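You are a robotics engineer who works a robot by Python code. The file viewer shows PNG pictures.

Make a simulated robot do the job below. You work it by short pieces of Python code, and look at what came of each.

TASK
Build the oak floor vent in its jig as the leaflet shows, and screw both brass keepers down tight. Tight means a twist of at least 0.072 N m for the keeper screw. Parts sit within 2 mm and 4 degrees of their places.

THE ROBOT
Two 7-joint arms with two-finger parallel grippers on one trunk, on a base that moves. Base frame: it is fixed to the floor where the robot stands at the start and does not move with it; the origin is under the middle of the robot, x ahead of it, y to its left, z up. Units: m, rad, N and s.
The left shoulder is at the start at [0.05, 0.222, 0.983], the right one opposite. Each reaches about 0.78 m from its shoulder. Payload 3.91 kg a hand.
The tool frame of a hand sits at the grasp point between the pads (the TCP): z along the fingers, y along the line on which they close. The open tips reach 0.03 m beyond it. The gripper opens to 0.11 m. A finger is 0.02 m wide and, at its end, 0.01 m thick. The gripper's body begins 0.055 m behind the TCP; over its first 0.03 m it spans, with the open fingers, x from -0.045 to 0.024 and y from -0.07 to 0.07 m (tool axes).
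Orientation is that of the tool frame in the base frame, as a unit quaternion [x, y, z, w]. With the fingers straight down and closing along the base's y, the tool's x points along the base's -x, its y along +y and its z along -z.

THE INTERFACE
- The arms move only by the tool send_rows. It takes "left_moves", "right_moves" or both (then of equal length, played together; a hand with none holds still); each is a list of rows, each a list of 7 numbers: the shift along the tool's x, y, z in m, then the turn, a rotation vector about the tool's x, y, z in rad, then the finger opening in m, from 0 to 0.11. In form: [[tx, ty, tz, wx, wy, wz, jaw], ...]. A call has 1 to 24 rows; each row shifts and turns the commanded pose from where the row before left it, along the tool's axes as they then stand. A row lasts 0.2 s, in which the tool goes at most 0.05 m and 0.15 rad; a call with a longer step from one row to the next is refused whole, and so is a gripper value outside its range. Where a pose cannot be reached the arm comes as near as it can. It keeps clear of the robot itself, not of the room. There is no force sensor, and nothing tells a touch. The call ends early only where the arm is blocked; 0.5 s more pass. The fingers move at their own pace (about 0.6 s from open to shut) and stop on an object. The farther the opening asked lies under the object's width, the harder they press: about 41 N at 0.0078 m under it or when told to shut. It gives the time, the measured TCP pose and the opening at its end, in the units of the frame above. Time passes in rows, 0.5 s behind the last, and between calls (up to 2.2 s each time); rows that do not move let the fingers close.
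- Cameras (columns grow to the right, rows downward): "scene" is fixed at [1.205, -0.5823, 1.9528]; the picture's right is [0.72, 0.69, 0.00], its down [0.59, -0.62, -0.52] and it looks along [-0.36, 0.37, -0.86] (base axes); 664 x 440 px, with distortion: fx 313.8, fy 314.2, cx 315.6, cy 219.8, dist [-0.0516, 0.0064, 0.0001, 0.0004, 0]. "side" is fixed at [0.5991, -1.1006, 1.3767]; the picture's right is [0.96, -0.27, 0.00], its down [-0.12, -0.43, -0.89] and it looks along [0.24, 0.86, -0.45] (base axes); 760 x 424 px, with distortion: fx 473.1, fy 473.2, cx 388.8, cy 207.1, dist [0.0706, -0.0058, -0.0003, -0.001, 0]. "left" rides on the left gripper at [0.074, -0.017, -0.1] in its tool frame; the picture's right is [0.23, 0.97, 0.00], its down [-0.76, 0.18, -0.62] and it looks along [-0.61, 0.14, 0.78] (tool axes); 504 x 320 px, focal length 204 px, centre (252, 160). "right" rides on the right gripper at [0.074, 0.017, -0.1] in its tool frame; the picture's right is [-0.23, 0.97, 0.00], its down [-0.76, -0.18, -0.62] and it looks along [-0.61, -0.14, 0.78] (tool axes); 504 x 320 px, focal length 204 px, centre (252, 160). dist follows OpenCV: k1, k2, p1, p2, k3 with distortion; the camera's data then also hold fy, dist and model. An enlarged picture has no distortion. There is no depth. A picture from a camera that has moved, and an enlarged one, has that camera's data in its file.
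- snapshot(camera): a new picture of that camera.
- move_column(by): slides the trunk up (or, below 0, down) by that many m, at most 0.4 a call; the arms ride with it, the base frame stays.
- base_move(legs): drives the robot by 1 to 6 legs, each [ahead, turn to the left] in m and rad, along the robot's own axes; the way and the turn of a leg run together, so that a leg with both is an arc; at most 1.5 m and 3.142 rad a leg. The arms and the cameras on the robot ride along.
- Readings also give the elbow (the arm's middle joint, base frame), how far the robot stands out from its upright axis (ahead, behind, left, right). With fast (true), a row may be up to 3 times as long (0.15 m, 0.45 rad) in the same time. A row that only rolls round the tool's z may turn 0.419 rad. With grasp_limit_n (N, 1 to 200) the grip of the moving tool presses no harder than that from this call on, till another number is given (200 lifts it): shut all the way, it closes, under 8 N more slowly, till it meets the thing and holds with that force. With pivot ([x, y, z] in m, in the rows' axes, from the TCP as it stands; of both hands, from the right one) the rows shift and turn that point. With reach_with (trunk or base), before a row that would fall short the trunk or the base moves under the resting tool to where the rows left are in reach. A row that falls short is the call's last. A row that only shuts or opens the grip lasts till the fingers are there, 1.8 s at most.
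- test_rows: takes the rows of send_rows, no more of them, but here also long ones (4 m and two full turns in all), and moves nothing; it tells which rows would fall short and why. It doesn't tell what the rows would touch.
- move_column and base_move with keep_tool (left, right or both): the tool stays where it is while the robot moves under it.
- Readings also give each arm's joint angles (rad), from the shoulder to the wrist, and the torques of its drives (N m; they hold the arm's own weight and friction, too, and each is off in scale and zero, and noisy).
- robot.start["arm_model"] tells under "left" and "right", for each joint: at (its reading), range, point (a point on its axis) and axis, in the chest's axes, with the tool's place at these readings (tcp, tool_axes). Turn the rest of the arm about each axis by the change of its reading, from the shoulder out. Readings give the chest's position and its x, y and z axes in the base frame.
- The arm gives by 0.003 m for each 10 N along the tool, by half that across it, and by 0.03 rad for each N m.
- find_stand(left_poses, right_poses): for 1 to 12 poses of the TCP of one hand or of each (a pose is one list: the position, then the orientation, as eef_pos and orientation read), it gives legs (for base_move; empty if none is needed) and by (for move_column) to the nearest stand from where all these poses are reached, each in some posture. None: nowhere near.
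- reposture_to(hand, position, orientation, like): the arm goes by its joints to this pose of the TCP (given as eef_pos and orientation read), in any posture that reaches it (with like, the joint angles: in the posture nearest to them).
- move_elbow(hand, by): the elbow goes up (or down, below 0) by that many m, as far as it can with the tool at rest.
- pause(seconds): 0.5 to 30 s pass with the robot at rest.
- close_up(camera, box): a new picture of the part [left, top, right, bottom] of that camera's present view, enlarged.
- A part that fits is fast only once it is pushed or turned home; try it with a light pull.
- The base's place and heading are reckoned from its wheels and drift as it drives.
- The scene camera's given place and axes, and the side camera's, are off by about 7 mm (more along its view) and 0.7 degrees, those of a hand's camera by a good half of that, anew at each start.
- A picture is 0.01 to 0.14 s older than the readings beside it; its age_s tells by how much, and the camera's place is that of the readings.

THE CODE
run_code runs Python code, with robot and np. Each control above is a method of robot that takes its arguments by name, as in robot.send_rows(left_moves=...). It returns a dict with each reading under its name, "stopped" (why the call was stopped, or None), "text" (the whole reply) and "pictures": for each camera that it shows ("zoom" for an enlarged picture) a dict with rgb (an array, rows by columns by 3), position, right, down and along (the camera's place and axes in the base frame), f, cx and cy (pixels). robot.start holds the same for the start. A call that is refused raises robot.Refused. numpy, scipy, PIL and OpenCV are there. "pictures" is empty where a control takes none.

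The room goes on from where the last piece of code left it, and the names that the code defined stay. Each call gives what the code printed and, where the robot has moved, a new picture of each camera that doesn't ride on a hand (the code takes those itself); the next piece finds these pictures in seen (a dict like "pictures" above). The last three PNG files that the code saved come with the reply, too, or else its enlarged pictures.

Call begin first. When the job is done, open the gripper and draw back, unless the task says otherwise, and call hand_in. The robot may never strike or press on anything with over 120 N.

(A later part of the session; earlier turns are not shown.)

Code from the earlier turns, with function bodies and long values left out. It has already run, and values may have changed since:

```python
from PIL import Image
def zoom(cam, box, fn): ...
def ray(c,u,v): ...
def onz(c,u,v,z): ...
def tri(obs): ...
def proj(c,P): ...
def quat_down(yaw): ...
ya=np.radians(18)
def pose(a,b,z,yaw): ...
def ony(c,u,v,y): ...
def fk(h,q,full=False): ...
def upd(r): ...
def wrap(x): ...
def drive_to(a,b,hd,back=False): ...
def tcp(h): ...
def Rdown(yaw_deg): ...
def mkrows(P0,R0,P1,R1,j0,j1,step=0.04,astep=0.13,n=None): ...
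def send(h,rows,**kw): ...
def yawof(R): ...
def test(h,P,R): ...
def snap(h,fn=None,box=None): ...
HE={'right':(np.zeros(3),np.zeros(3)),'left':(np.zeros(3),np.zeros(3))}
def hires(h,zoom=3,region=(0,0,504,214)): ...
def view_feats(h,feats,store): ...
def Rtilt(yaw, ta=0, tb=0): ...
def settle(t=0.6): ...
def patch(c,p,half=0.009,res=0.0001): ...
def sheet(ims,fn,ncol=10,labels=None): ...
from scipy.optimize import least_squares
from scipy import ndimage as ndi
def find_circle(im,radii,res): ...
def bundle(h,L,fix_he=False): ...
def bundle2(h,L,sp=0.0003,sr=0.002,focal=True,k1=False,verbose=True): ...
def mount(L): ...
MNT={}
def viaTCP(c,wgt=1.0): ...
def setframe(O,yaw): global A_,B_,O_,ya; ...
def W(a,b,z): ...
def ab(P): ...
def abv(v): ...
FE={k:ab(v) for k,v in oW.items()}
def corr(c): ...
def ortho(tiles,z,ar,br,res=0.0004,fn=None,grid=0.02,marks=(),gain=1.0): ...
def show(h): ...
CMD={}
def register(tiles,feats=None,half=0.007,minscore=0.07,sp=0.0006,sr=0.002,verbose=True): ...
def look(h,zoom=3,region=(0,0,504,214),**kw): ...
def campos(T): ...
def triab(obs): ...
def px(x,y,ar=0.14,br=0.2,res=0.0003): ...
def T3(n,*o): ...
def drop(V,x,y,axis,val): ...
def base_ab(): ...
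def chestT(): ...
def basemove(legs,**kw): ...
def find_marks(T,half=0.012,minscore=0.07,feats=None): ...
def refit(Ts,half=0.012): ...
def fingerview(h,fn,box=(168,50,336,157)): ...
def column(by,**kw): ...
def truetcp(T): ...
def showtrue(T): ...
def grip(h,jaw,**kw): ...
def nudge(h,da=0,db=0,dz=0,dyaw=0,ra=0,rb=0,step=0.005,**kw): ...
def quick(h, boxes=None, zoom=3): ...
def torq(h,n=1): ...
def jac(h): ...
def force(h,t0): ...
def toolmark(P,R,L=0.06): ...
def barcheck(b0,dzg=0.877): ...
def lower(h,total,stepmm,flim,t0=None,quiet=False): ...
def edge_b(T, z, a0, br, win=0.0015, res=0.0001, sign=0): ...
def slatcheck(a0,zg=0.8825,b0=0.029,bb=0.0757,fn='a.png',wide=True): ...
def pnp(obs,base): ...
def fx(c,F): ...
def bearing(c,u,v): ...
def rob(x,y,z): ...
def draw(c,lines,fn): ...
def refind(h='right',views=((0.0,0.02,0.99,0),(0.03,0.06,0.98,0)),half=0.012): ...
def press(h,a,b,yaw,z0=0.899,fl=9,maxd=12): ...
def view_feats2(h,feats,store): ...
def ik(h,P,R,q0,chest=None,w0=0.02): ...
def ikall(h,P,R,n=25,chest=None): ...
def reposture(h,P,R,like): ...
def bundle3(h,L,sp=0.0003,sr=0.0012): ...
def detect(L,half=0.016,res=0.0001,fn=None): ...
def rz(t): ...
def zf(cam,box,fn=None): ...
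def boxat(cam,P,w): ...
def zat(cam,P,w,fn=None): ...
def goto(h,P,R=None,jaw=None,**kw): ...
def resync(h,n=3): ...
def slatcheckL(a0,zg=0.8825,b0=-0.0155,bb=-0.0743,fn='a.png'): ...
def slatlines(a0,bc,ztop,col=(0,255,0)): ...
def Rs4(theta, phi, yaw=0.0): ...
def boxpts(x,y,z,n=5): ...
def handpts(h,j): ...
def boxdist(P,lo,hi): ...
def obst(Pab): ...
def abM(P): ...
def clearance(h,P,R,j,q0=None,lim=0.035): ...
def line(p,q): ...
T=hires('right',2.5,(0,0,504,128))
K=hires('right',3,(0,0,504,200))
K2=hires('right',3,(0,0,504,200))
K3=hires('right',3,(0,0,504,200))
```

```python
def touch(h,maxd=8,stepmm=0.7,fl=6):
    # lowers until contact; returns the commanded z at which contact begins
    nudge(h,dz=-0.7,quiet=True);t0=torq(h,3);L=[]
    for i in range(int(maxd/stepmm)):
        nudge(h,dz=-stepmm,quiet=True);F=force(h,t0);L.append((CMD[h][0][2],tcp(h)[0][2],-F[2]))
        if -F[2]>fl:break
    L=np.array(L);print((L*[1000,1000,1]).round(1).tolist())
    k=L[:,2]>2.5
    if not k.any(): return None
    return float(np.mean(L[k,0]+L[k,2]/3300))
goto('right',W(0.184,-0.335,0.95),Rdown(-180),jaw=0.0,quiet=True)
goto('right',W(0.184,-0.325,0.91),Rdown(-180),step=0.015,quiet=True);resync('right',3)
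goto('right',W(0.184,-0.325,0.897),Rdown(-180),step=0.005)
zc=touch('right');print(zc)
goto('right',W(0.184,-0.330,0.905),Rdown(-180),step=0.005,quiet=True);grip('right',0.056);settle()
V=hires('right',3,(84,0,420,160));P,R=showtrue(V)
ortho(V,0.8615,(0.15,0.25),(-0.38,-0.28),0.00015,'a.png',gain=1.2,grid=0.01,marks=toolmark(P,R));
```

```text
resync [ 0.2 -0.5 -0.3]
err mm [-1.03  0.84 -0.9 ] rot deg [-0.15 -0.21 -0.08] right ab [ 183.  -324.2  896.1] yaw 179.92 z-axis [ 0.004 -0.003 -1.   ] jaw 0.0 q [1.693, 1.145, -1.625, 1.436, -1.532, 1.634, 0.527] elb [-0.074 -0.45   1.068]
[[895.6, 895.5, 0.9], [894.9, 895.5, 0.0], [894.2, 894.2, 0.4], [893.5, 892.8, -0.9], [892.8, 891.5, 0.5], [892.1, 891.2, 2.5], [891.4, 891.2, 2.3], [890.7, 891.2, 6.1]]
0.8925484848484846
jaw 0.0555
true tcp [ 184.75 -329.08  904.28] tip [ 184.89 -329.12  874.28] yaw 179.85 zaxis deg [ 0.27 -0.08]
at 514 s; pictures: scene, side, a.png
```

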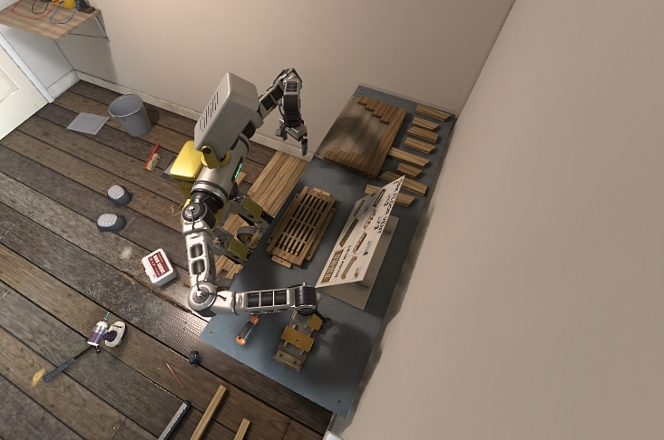

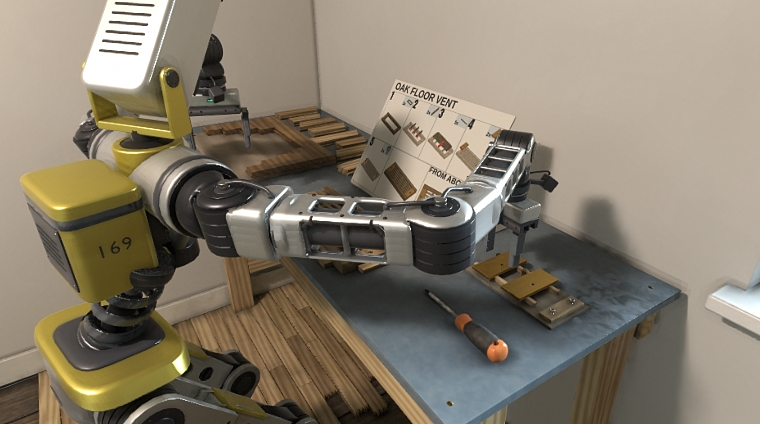

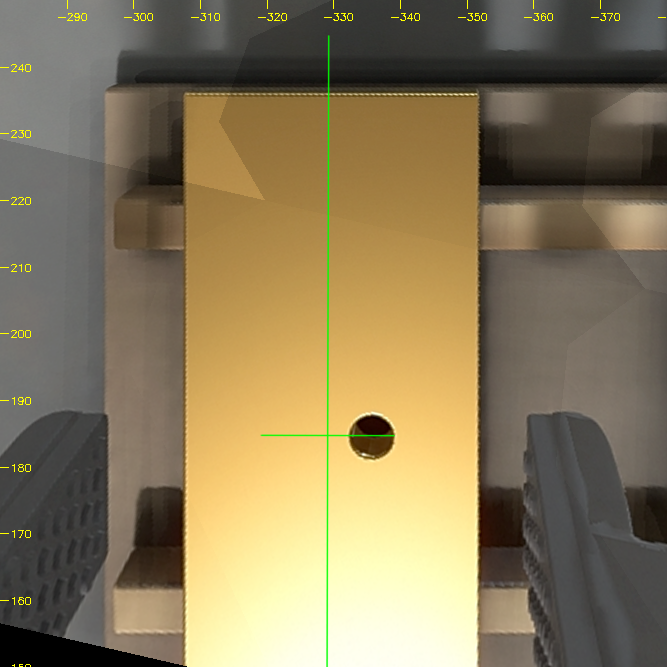

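```python
goto('right',W(0.1838,-0.3305,0.8888),Rdown(-180),jaw=0.052,step=0.004);t0=torq('right',2)
grip('right',0.046);grip('right',0.0)
goto('right',W(0.1838,-0.3305,0.899),Rdown(-180),step=0.003);print(force('right',t0))
zat('side',(0.184,-0.33,0.87),70,'a.png')
goto('right',W(0.1838,-0.3305,0.93),Rdown(-180),step=0.01);print(force('right',t0))
zat('side',(0.184,-0.33,0.90),70,'b.png');
```

```text
err mm [-0.12 -0.07 -0.5 ] rot deg [-0.03 -0.23 -0.08] right ab [ 183.7 -330.6  888.3] yaw 179.92 z-axis [ 0.004 -0.001 -1.   ] jaw 0.0516 q [1.672, 1.159, -1.62, 1.436, -1.539, 1.616, 0.515] elb [-0.081 -0.456  1.061]
jaw 0.0456
jaw 0.0436
err mm [-1.07 -0.09  0.5 ] rot deg [-0.03 -0.23 -0.08] right ab [ 182.7 -330.6  899.5] yaw 179.92 z-axis [ 0.004 -0.001 -1.   ] jaw 0.0436 q [1.689, 1.157, -1.609, 1.435, -1.538, 1.644, 0.517] elb [-0.077 -0.454  1.068]
[0.6 0.6 3.2]
err mm [0.05 1.13 0.3 ] rot deg [-0.03 -0.23 -0.19] right ab [ 183.8 -329.4  930.3] yaw 179.81 z-axis [ 0.004 -0.001 -1.   ] jaw 0.0436 q [1.738, 1.14, -1.58, 1.412, -1.527, 1.721, 0.513] elb [-0.075 -0.451  1.074]
[1.4 1.5 2.6]
at 519 s; pictures: scene, side, a.png, b.png
```

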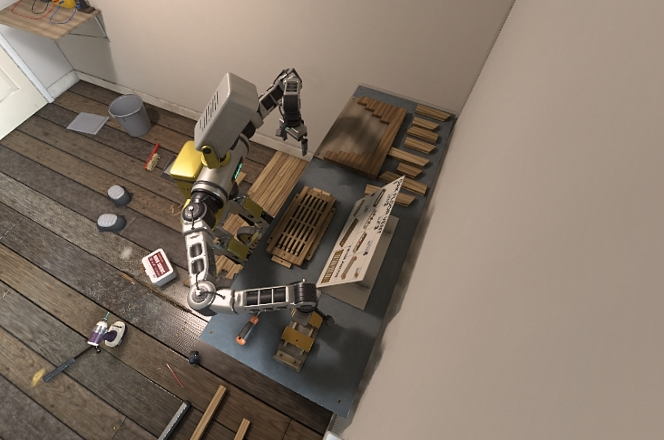

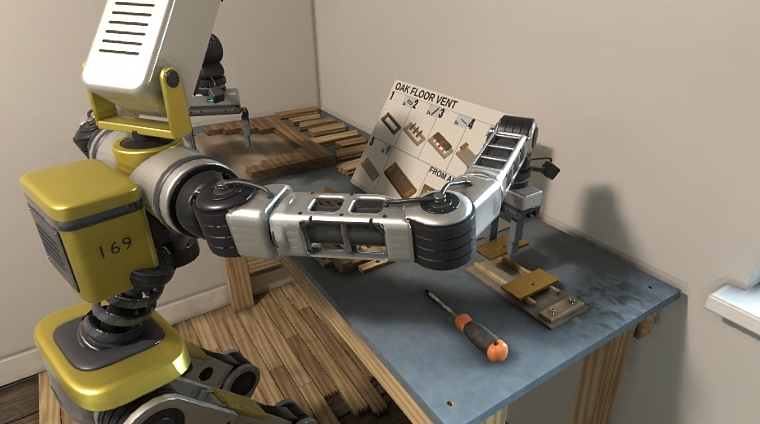

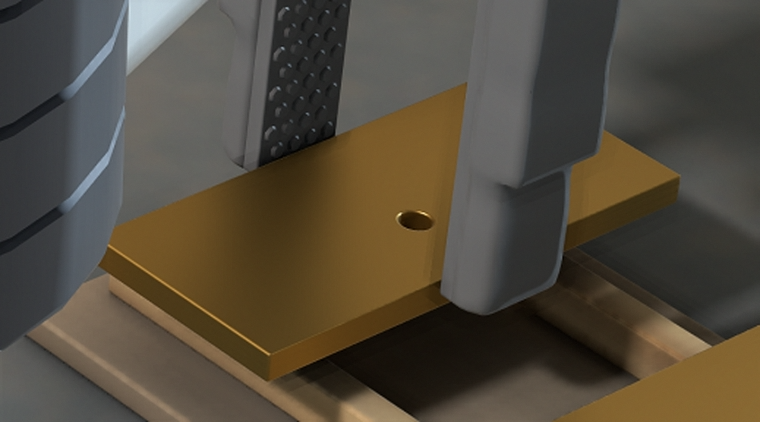

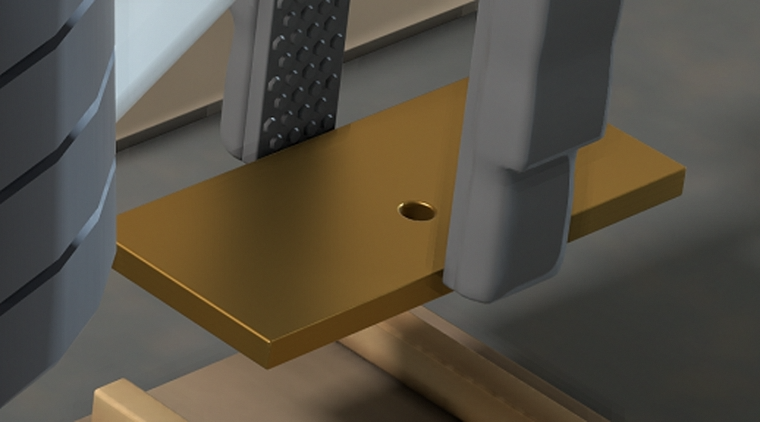

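```python
goto('left',W(-0.14,0.42,1.0),Rdown(70))
goto('right',W(0.07,-0.30,0.935),Rdown(-180),step=0.025,quiet=True)
goto('right',W(0.02,-0.12,0.935),Rdown(0),step=0.025,astep=0.1,quiet=True)
goto('right',W(0.0,0.1484,0.93),Rdown(0),step=0.025,quiet=True)
goto('right',W(0.0,0.1484,0.91),Rdown(0),step=0.01,quiet=True);resync('right',2)
goto('right',W(0.0,0.1484,0.900),Rdown(0),step=0.005);settle()
def edge_a(T,z,b0,ar,win=0.0015,res=0.0001):
    im=ortho(T,z,ar,(b0-win,b0+win),res).astype(np.float32).transpose(1,0,2);ok=(im.sum(2)>0).all(0)
    g=np.abs(ndi.gaussian_filter(np.log(im.mean(2)+10),(1.0,4),order=(1,0)))
    g[:2]=0;g[-2:]=0;y=np.clip(g.argmax(0),1,g.shape[0]-2);xs=np.arange(g.shape[1])
    d=g[y-1,xs]-2*g[y,xs]+g[y+1,xs];yy=y+np.clip(0.5*(g[y-1,xs]-g[y+1,xs])/np.where(np.abs(d)>1e-9,d,1),-1,1)
    bb=(b0+win-yy*res)[ok]*1000;aa=(ar[1]-xs*res)[ok]*1000;am=(ar[0]+ar[1])*500
    s=least_squares(lambda x:x[0]+x[1]*(aa-am)-bb,[np.median(bb),0],loss='cauchy',f_scale=0.08)
    return round(float(s.x[0]),2),round(float(np.degrees(s.x[1])),3),round(float(np.median(np.abs(s.fun))),3)
def keepercheck(sg,dep=0.003):
    V=hires('right',4,(126,0,378,158));register(V,feats={k:v for k,v in FE.items() if k[0]=='p'});P,R=showtrue(V);zt=P[2]-0.03+dep;print('keeper top',zt,campos(V))
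    b0=sg*0.1477+0.0007
    mk=[[(-0.0516,b0-0.02225),(-0.0516,b0+0.02225),(0.0516,b0+0.02225),(0.0516,b0-0.02225)],FE['insL' if sg>0 else 'insR'][:2]]
    o1=ortho(V,zt,(-0.08,0.04),(b0-0.04,b0+0.04),0.00015,'ret',gain=1.3,grid=0.01,marks=mk)
    o2=ortho(V,0.864,(-0.08,0.04),(b0-0.04,b0+0.04),0.00015,'ret',gain=1.3,grid=0.01)
    Image.fromarray(np.hstack([o1,o2])).save('a.png')
    x,y,s=find_circle(ortho(V,zt,(-0.007,0.007),(sg*0.15375-0.007,sg*0.15375+0.007),0.0001),[0.003],0.0001);print('hole a,b',round(7-y*0.1,2),round(sg*153.75+7-x*0.1,2),s)
    print('keeper near end',edge_b(V,zt,-0.0516,(b0-0.018,b0+0.018)),'rail inner',edge_b(V,0.864,-0.0523,(b0-sg*0.04-0.012,b0-sg*0.04+0.012)),'rail outer',edge_b(V,0.864,-0.074,(b0-0.04,b0+0.015) if sg>0 else (b0-0.015,b0+0.04)))
    print('keeper -b side',edge_a(V,zt,b0-0.02225,(-0.048,-0.018)))
    return V
V=keepercheck(1)
```

```text
err mm [0.08 0.67 2.3 ] rot deg [ 0.05 -0.1  -0.04] left ab [-139.9  420.7 1002.3] yaw 69.96 z-axis [ 0.002  0.001 -1.   ] jaw 0.1097 q [1.758, 1.435, -1.269, 2.002, -1.328, 1.995, -1.531] elb [-0.39   0.499  1.071]
Traceback (most recent call last):
  File "code99", line 3, in <module>
    goto('right',W(0.02,-0.12,0.935),Rdown(0),step=0.025,astep=0.1,quiet=True)
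    ~~~~^^^^^^^^^^^^^^^^^^^^^^^^^^^^^^^^^^^^^^^^^^^^^^^^^^^^^^^^^^^^^^^^^^^^^^
  File "code72", line 5, in goto
    r=_goto1(h,P,R,jaw,**kw);ERR[h].append(tcp(h)[0]-CMD[h][0]);return r
  File "code22", line 9, in goto
    if 'every row' not in t: raise RuntimeError(t)
                             ^^^^^^^^^^^^^^^^^^^^^
RuntimeError: right hand would fall short: row 16, 17, 18, 19, 20, 21, 22, 23, 24 (row 16: joint 3, 7 at its end (1 is at the shoulder); short by 0.009 m and 0.14 rad; another posture of the arm reaches the last pose; with reach_with the robot looks for a place from which the rows are in reach)
at 523 s; pictures: scene, side
```

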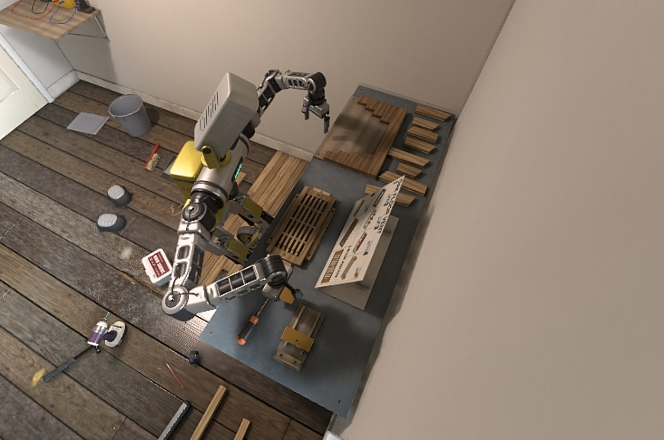

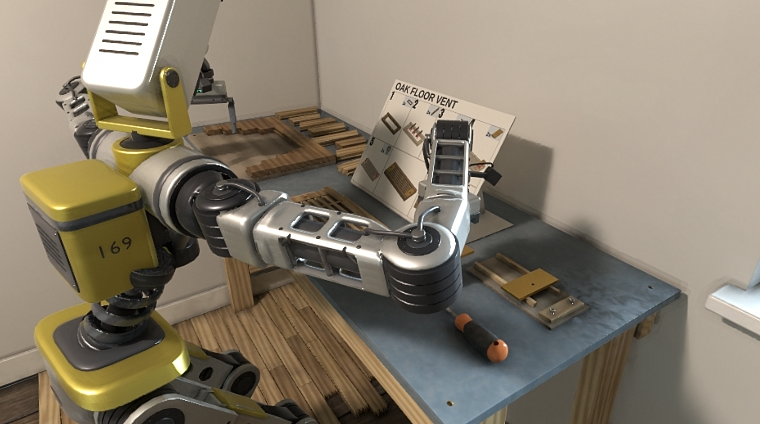

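```python
goto('right',W(0.04,-0.2,0.935),Rdown(-90),step=0.025,astep=0.1,quiet=True)
goto('right',W(0.02,-0.05,0.935),Rdown(0),step=0.025,astep=0.1,quiet=True)
goto('right',W(0.0,0.1484,0.93),Rdown(0),step=0.025,quiet=True)
goto('right',W(0.0,0.1484,0.91),Rdown(0),step=0.01,quiet=True);resync('right',2)
goto('right',W(0.0,0.1484,0.900),Rdown(0),step=0.005);settle()
def edge_a(T,z,b0,ar,win=0.0015,res=0.0001):
    im=ortho(T,z,ar,(b0-win,b0+win),res).astype(np.float32).transpose(1,0,2);ok=(im.sum(2)>0).all(0)
    g=np.abs(ndi.gaussian_filter(np.log(im.mean(2)+10),(1.0,4),order=(1,0)))
    g[:2]=0;g[-2:]=0;y=np.clip(g.argmax(0),1,g.shape[0]-2);xs=np.arange(g.shape[1])
    d=g[y-1,xs]-2*g[y,xs]+g[y+1,xs];yy=y+np.clip(0.5*(g[y-1,xs]-g[y+1,xs])/np.where(np.abs(d)>1e-9,d,1),-1,1)
    bb=(b0+win-yy*res)[ok]*1000;aa=(ar[1]-xs*res)[ok]*1000;am=(ar[0]+ar[1])*500
    s=least_squares(lambda x:x[0]+x[1]*(aa-am)-bb,[np.median(bb),0],loss='cauchy',f_scale=0.08)
    return round(float(s.x[0]),2),round(float(np.degrees(s.x[1])),3),round(float(np.median(np.abs(s.fun))),3)
def keepercheck(sg,dep=0.003):
    V=hires('right',4,(126,0,378,158));register(V,feats={k:v for k,v in FE.items() if k[0]=='p'});P,R=showtrue(V);zt=P[2]-0.03+dep;print('keeper top',zt,campos(V))
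    b0=sg*0.1477+0.0007
    mk=[[(-0.0516,b0-0.02225),(-0.0516,b0+0.02225),(0.0516,b0+0.02225),(0.0516,b0-0.02225)],FE['insL' if sg>0 else 'insR'][:2]]
    o1=ortho(V,zt,(-0.08,0.04),(b0-0.04,b0+0.04),0.00015,'ret',gain=1.3,grid=0.01,marks=mk)
    o2=ortho(V,0.864,(-0.08,0.04),(b0-0.04,b0+0.04),0.00015,'ret',gain=1.3,grid=0.01)
    Image.fromarray(np.hstack([o1,o2])).save('a.png')
    x,y,s=find_circle(ortho(V,zt,(-0.007,0.007),(sg*0.15375-0.007,sg*0.15375+0.007),0.0001),[0.0033],0.0001);print('hole a,b',round(7-y*0.1,2),round(sg*153.75+7-x*0.1,2),s)
    print('keeper near end',edge_b(V,zt,-0.0516,(b0-0.018,b0+0.018)),'rail inner',edge_b(V,0.864,-0.0523,(b0-sg*0.04-0.012,b0-sg*0.04+0.012)),'rail outer',edge_b(V,0.864,-0.074,(b0-0.04,b0+0.015) if sg>0 else (b0-0.015,b0+0.04)))
    print('keeper -b side',edge_a(V,zt,b0-0.02225,(-0.048,-0.018)))
    return V
V=keepercheck(1)
```

```text
resync [ 0.9  0.4 -0.6]
err mm [ 1.18 -0.26  0.  ] rot deg [ 0.19 -0.26 -0.31] right ab [  1.2 148.1 900. ] yaw -0.31 z-axis [ 0.005  0.003 -1.   ] jaw 0.0436 q [1.655, 0.0, -1.555, 1.443, -1.494, 1.599, -1.457] elb [ 0.012 -0.137  1.083]
no marks
true tcp [  1.   147.79 900.59] tip [  1.19 147.78 870.59] yaw -0.24 zaxis deg [ 0.36 -0.03]
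keeper top 0.8735927744937043 [-0.0742  0.1672  1.0032]
hole a,b 0.21 154.29 0.0878031849861145
keeper near end (np.float64(-52.03), np.float64(-0.086), 0.002) rail inner (np.float64(-51.44), np.float64(0.006), 0.003) rail outer (np.float64(-73.51), np.float64(-0.034), 0.005)
keeper -b side (126.21, -0.156, 0.043)
at 534 s; pictures: scene, side, a.png
```

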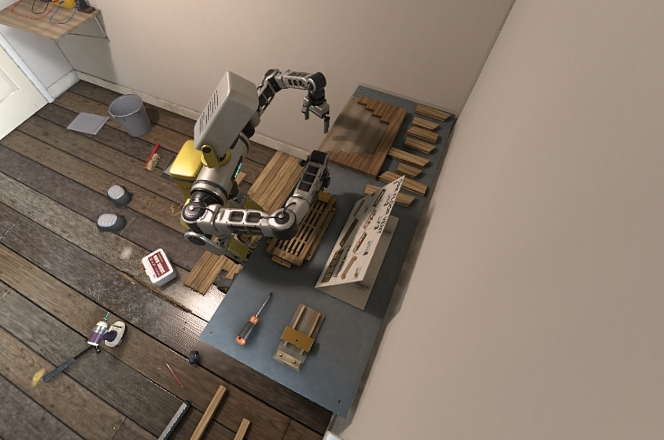

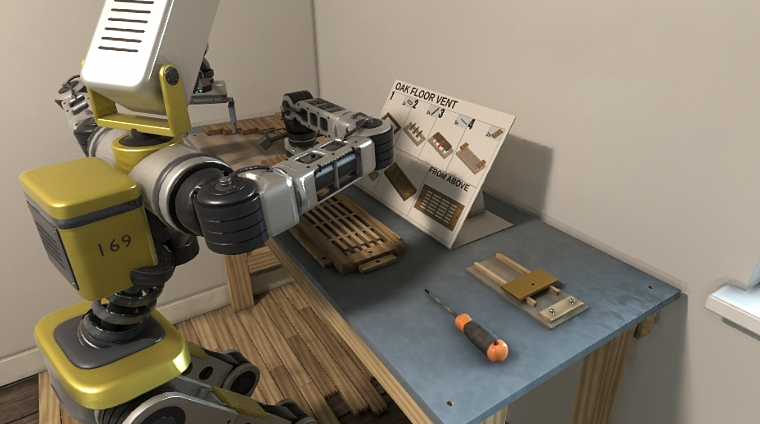

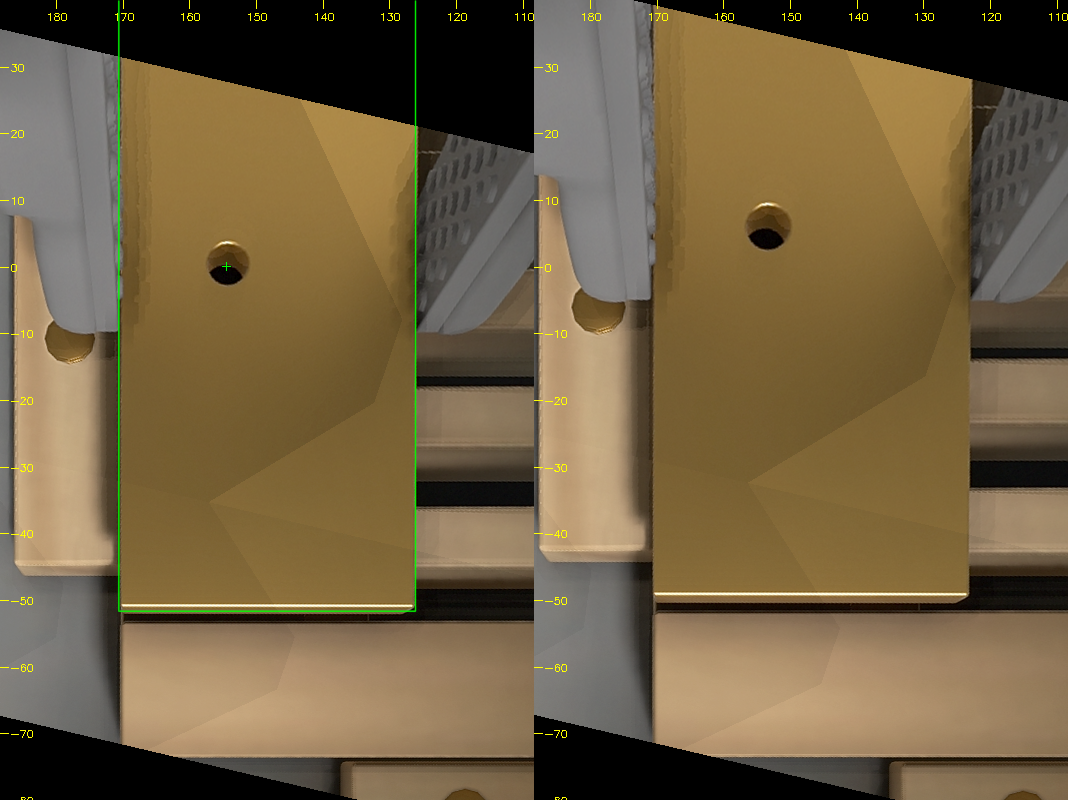

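```python
ok=lower('right',8,1,3.5);print(ok)
V=keepercheck(1)
zat('side',(0,0.148,0.865),70,'b.png');
```

```text
cmd z 898.5 meas [  1.2 148.2 899.5] F [ 0.4  0.2 -1.1]
cmd z 897.5 meas [  0.7 147.9 898.8] F [ 0.2  0.4 -1.3]
cmd z 896.5 meas [  2.  147.4 897.9] F [ 0.2  0.2 -0.9]
cmd z 895.5 meas [  1.8 149.1 897.3] F [ 0.4  0.8 -1.1]
cmd z 894.5 meas [  2.  150.3 895.5] F [ 0.3  0.2 -1.1]
cmd z 893.5 meas [  1.  148.6 893.8] F [ 0.2  1.  -1.4]
cmd z 892.5 meas [  0.6 148.9 893.2] F [-1.5 -1.8 -0.8]
cmd z 892.0 meas [  0.6 148.9 893.2] F [-2.2 -1.9 -5.4]
False
no marks
true tcp [  0.53 148.58 893.86] tip [  0.72 148.56 863.86] yaw -0.23 zaxis deg [ 0.37 -0.05]
keeper top 0.8668556164037861 [-0.0747  0.168   0.9964]
hole a,b 0.16 155.06 0.10495969653129578
keeper near end (np.float64(-52.5), np.float64(0.025), 0.001) rail inner (np.float64(-51.54), np.float64(0.037), 0.004) rail outer (np.float64(-73.69), np.float64(0.006), 0.005)
keeper -b side (126.87, -0.365, 0.021)
at 539 s; pictures: scene, side, a.png, b.png
```

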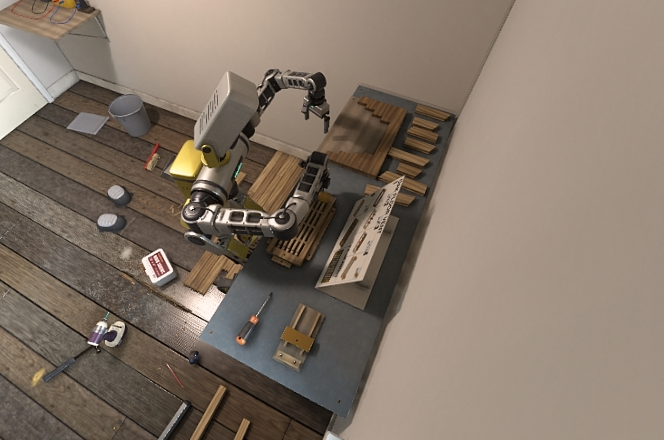

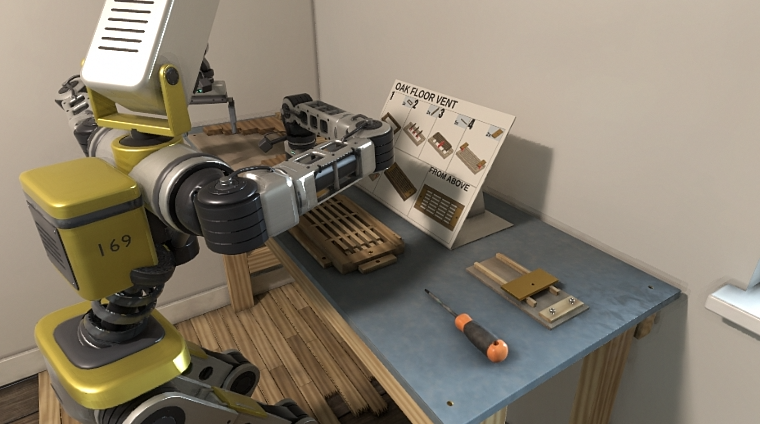

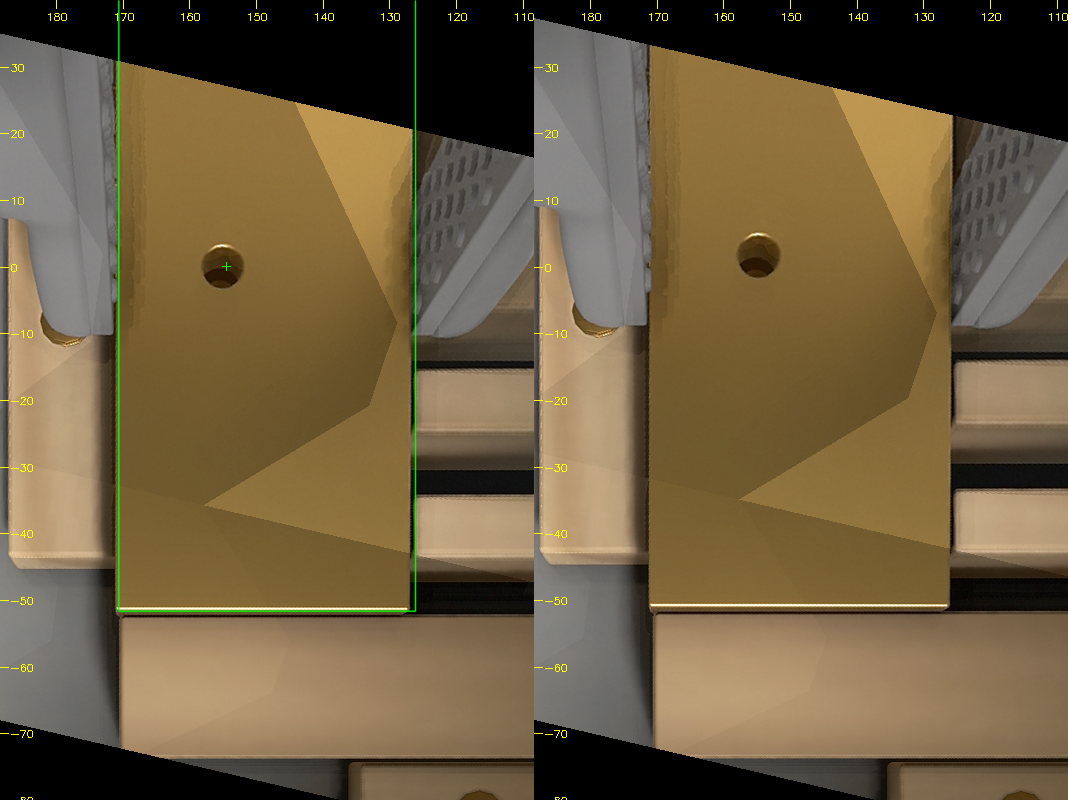

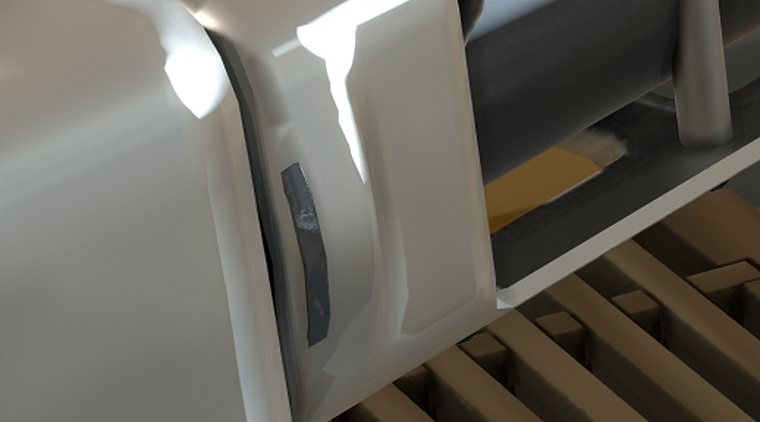

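```python
nudge('right',0,0,1.6,quiet=True);nudge('right',0.1,-0.7,0,quiet=True);settle()
V=keepercheck(1)
print('frame end',edge_a(V,0.864,0.1706,(-0.072,-0.055)),'keeper outer',edge_a(V,0.867,0.1706,(-0.048,-0.02)))
```

```text
no marks
true tcp [  1.13 147.62 893.77] tip [  1.27 147.56 863.77] yaw -0.23 zaxis deg [ 0.26 -0.1 ]
keeper top 0.8667670702205369 [-0.0739  0.1671  0.9964]
hole a,b 0.74 154.06 0.10460732877254486
keeper near end (np.float64(-52.55), np.float64(0.031), 0.002) rail inner (np.float64(-51.64), np.float64(0.035), 0.003) rail outer (np.float64(-73.61), np.float64(-0.019), 0.005)
keeper -b side (125.96, -0.152, 0.039)
frame end (170.64, 0.219, 0.006) keeper outer (170.45, 0.094, 0.012)
at 540 s; pictures: scene, side, a.png
```

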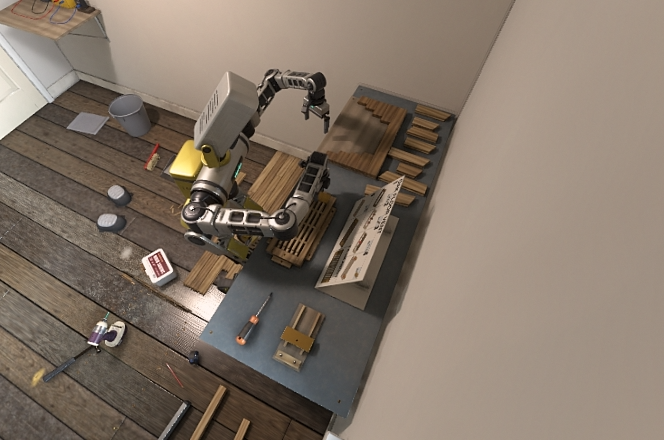

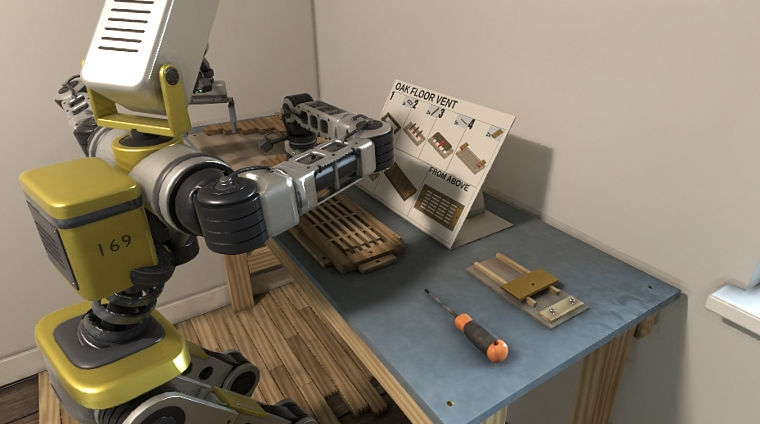

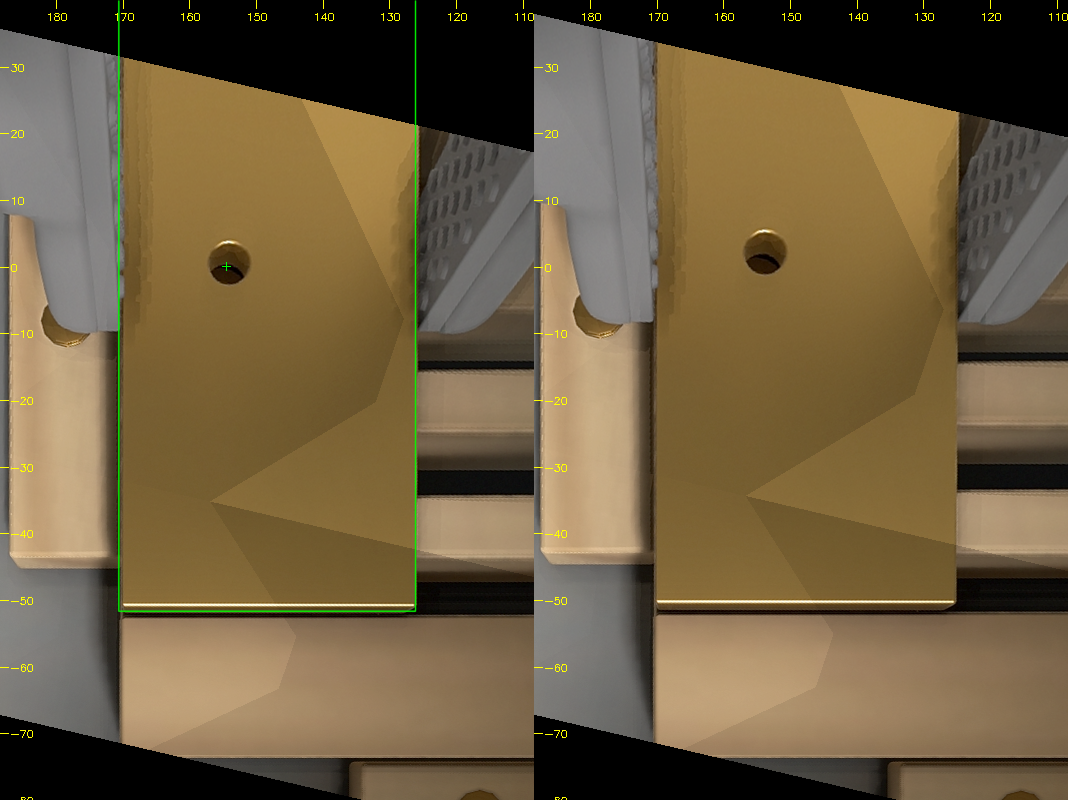

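```python
nudge('right',-0.15,0.15,0.3,quiet=True)
grip('right',0.049)
nudge('right',dz=25,step=0.01,quiet=True)
def holeview(h,sg,yaw=0,z=0.93,fn='a.png',jaw=0.07):
    # put the camera nearly straight over the insert
    R=Rdown(yaw);ins=W(*FE['insL' if sg>0 else 'insR']);mp=MNT[h][0]+MNT[h][1]@HE[h][0]
    P=ins-R@(mp-np.array([0.012,0,0]));P[2]=z
    goto(h,P,R,jaw=jaw,quiet=True);settle()
    c0=corr(snap(h));u,v=proj(c0,ins)[0];x=np.clip(u-42,0,420);y=np.clip(v-26.6,0,266)
    c=snap(h,box=[x,y,x+84,y+53.33]);print(campos(c));p=ab(ins)
    o=[ortho(c,zz,(p[0]-0.007,p[0]+0.007),(p[1]-0.007,p[1]+0.007),0.00003,'ret',gain=2.0,grid=0.002) for zz in(0.864,0.8585)]
    Image.fromarray(np.hstack(o)).save(fn);return c
c=holeview('right',1)
V=hires('right',3,(84,0,420,107))
ortho(V,0.864,(-0.02,0.09),(0.10,0.2),0.00015,'b.png',gain=1.3,grid=0.01);
```

```text
jaw 0.049
[-0.0111  0.1539  1.0334]
at 544 s; pictures: scene, side, a.png, b.png
```

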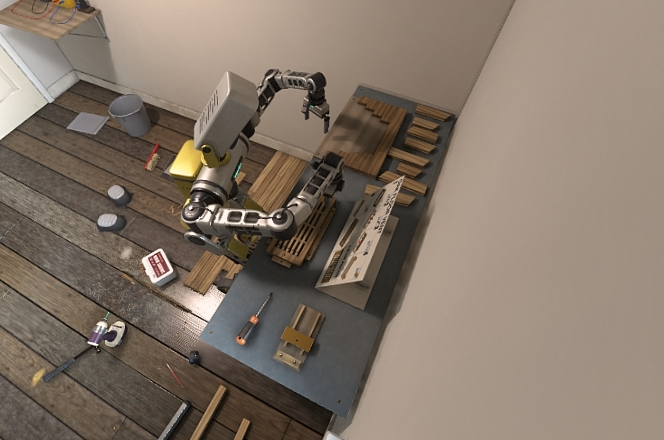

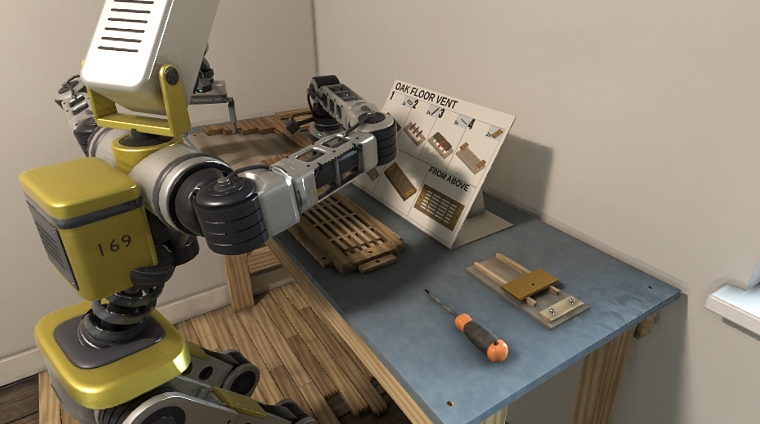

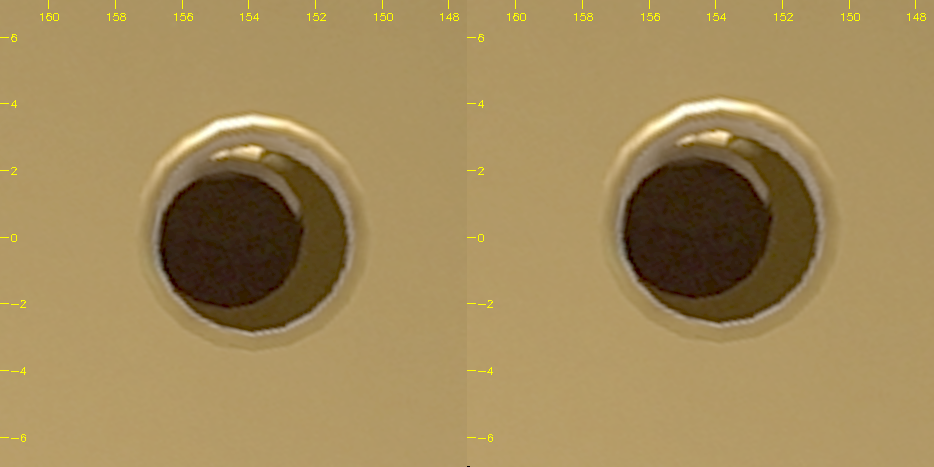

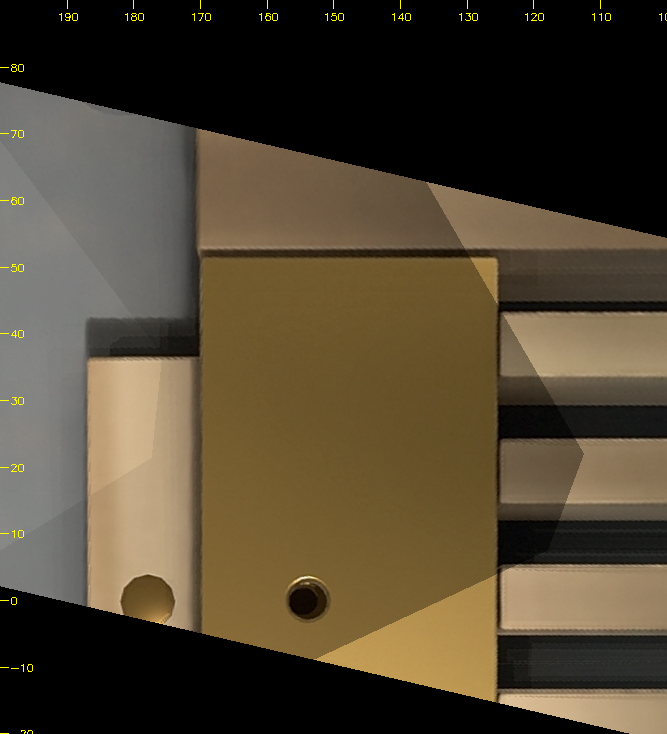

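```python
def drag(h,a,b,da,db,yaw=0):
    goto(h,W(a,b,0.915),Rdown(yaw),jaw=0.0,quiet=True);goto(h,W(a,b,0.8965),Rdown(yaw),step=0.006,quiet=True)
    zc=touch(h,fl=5);p0=ab(tcp(h)[0]);print('contact',zc,p0)
    nudge(h,da,db,0,quiet=True);settle();print('moved',(ab(tcp(h)[0])-p0)*1000)
    nudge(h,dz=3,quiet=True);nudge(h,dz=20,step=0.01,quiet=True)
drag('right',0,0.141,0,1.2)
c=holeview('right',1)
```

```text
[[895.1, 895.9, -0.1], [894.4, 895.9, 0.6], [893.7, 895.8, 0.1], [893.0, 893.8, 0.7], [892.3, 893.8, 3.4], [891.6, 893.8, 5.8]]
contact 0.8933439393939391 [0.0014 0.1431 0.8938]
moved [ 0.1199  0.3816 -0.1   ]
[-0.0125  0.1544  1.0339]
at 553 s; pictures: scene, side, a.png
```

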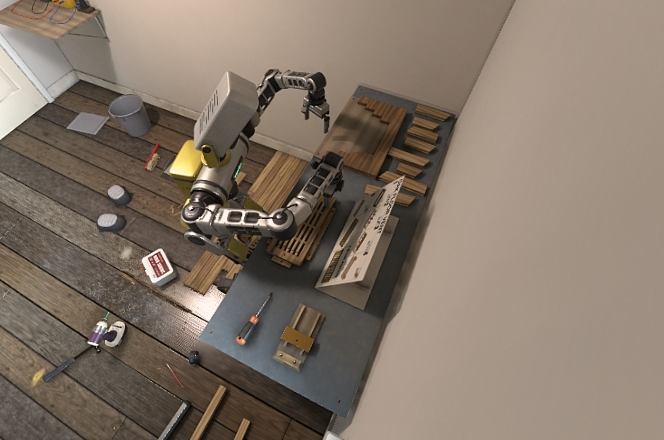

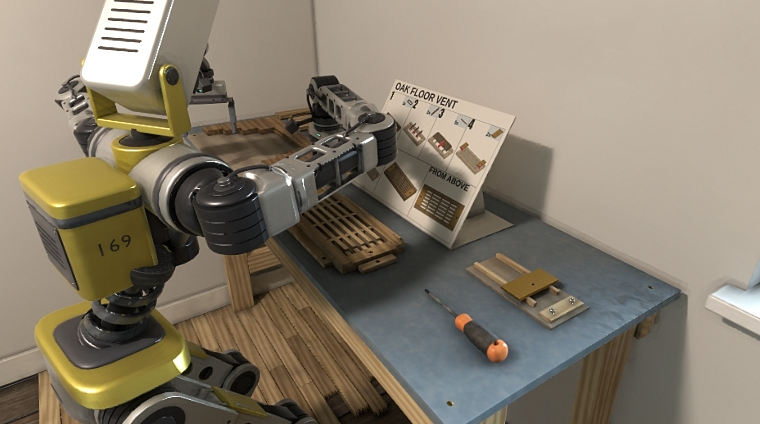

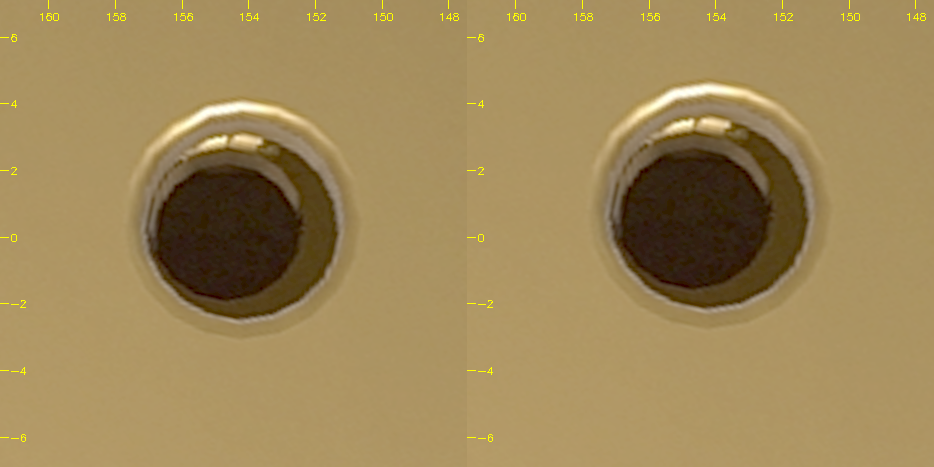

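```python
drag('right',0,0.140,0,1.25)
c=holeview('right',1,fn='b.png')
goto('right',W(0.05,-0.1,0.94),Rdown(-5),jaw=0.0,quiet=True)
goto('right',W(0.08,-0.38,0.94),Rdown(-5),quiet=True)
goto('right',W(0.184,-0.400,0.93),Rdown(0),quiet=True)
goto('right',W(0.184,-0.400,0.91),Rdown(0),step=0.015,quiet=True);resync('right',2)
goto('right',W(0.184,-0.400,0.896),Rdown(0),step=0.005)
zc=touch('right');print(zc)
goto('right',W(0.184,-0.4053,0.905),Rdown(0),step=0.005,quiet=True);grip('right',0.056);settle()
V=hires('right',3,(84,0,420,160));P,R=showtrue(V)
ortho(V,0.8613,(0.12,0.22),(-0.455,-0.355),0.00015,'a.png',gain=1.2,grid=0.01,marks=toolmark(P,R));
```

```text
[[895.1, 895.1, 0.8], [894.4, 895.0, 0.2], [893.7, 894.6, 0.8], [893.0, 894.0, 1.9], [892.3, 894.0, 1.3], [891.6, 894.0, 3.7], [890.9, 894.0, 6.0]]
contact 0.8927196969696967 [0.0013 0.1397 0.894 ]
moved [0.03   0.0954 0.    ]
[-0.0119  0.1541  1.0339]
resync [-0.6  0.7  1.7]
err mm [-0.13 -0.34 -0.4 ] rot deg [ 0.19 -0.26 -0.31] right ab [ 183.9 -400.3  895.6] yaw -0.31 z-axis [ 0.005  0.003 -1.   ] jaw 0.0002 q [1.564, 1.241, -1.466, 1.318, -1.597, 1.66, -2.827] elb [-0.096 -0.469  1.058]
[[894.6, 894.6, 0.5], [893.9, 891.7, 0.4], [893.2, 891.6, -0.5], [892.5, 891.8, 0.4], [891.8, 891.8, 2.8], [891.1, 891.8, 5.4], [890.4, 891.8, 4.3], [889.7, 891.9, 6.3]]
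0.8921742424242423
jaw 0.0556
true tcp [ 182.46 -406.21  905.28] tip [ 182.62 -406.22  875.28] yaw -0.25 zaxis deg [ 0.32 -0.02]
at 577 s; pictures: scene, side, b.png, a.png
```

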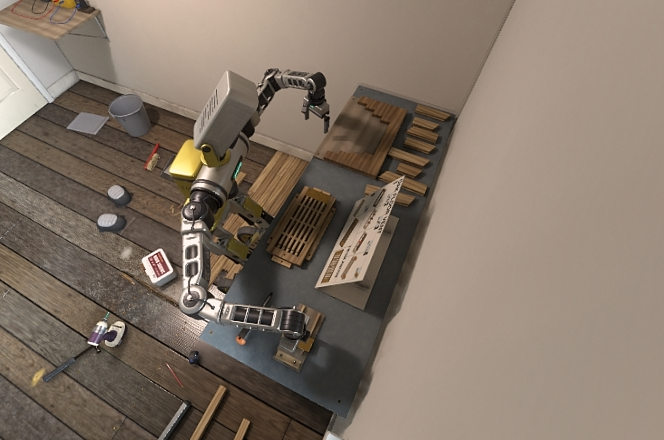

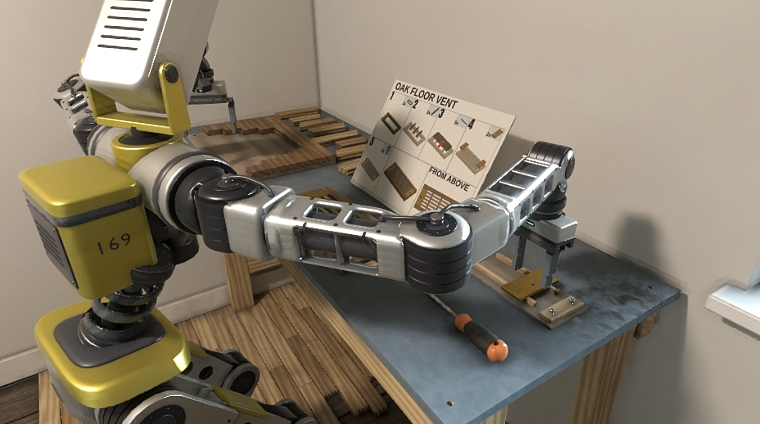

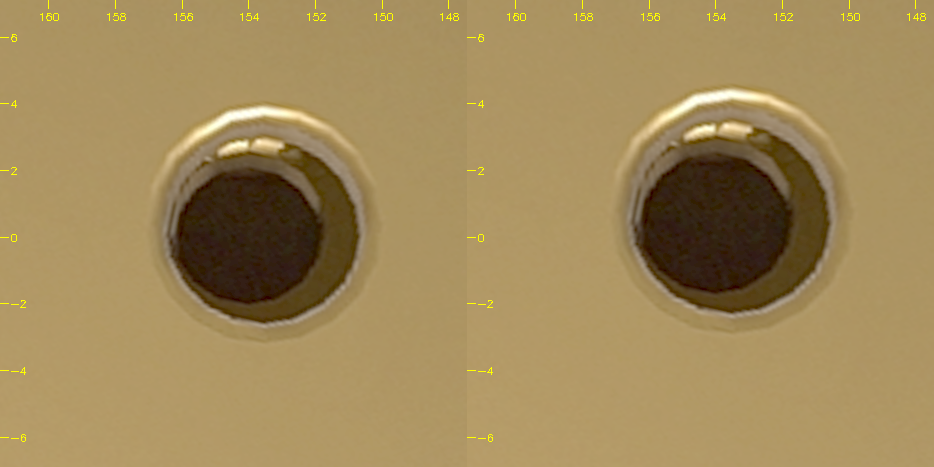

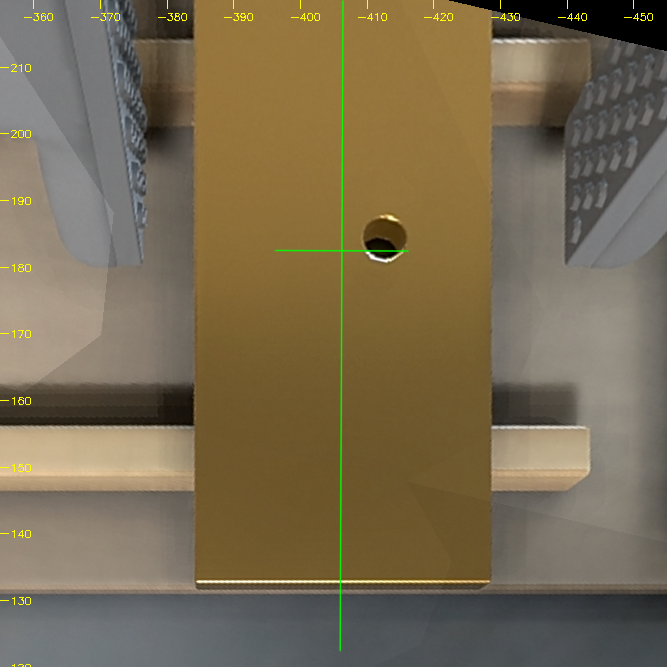

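```python
goto('right',W(0.1855,-0.4055,0.8888),Rdown(0.2),jaw=0.052,step=0.004);t0=torq('right',2)
grip('right',0.046);grip('right',0.0)
goto('right',W(0.1855,-0.4055,0.899),Rdown(0.2),step=0.003,quiet=True);print(force('right',t0))
goto('right',W(0.1855,-0.4055,0.93),Rdown(0.2),step=0.01,quiet=True)
zat('side',(0.184,-0.405,0.90),70,'b.png');
goto('right',W(0.07,-0.33,0.935),Rdown(0.2),step=0.025,quiet=True)
goto('right',W(0.0,-0.147,0.93),Rdown(0.2),step=0.025,quiet=True)
goto('right',W(0.0,-0.147,0.91),Rdown(0.2),step=0.01,quiet=True);resync('right',2)
goto('right',W(0.0,-0.147,0.899),Rdown(0.2),step=0.005);settle()
V=keepercheck(-1)
print('frame end',edge_a(V,0.864,-0.1693,(-0.068,-0.055)))
```

```text
err mm [-1.28 -1.76  0.4 ] rot deg [-0.05 -0.34 -0.39] right ab [ 184.2 -407.3  889.2] yaw -0.19 z-axis [ 0.006 -0.001 -1.   ] jaw 0.0515 q [1.541, 1.248, -1.463, 1.307, -1.6, 1.641, -2.843] elb [-0.097 -0.47   1.058]
jaw 0.0456
jaw 0.0437
[1.2 0.5 2.6]
resync [-0.1  0.3 -0.2]
err mm [-0.18  0.92  0.  ] rot deg [ 0.19 -0.26  0.08] right ab [  -0.2 -146.1  899. ] yaw 0.28 z-axis [ 0.005  0.003 -1.   ] jaw 0.0437 q [1.587, 1.044, -1.461, 2.267, -1.489, 1.658, -1.682] elb [-0.052 -0.43   1.06 ]
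no marks
true tcp [  -0.58 -146.68  898.38] tip [  -0.44 -146.57  868.38] yaw 0.21 zaxis deg [0.26 0.21]
keeper top 0.8713814591709049 [-0.0757 -0.1283  1.0012]
hole a,b -0.03 -152.53 0.09337083995342255
keeper near end (np.float64(-52.57), np.float64(0.025), 0.005) rail inner (np.float64(-52.02), np.float64(-0.03), 0.002) rail outer (np.float64(-74.12), np.float64(-0.007), 0.001)
keeper -b side (-168.68, 0.124, 0.016)
frame end (-168.46, -0.062, 0.003)
at 589 s; pictures: scene, side, b.png, a.png
```

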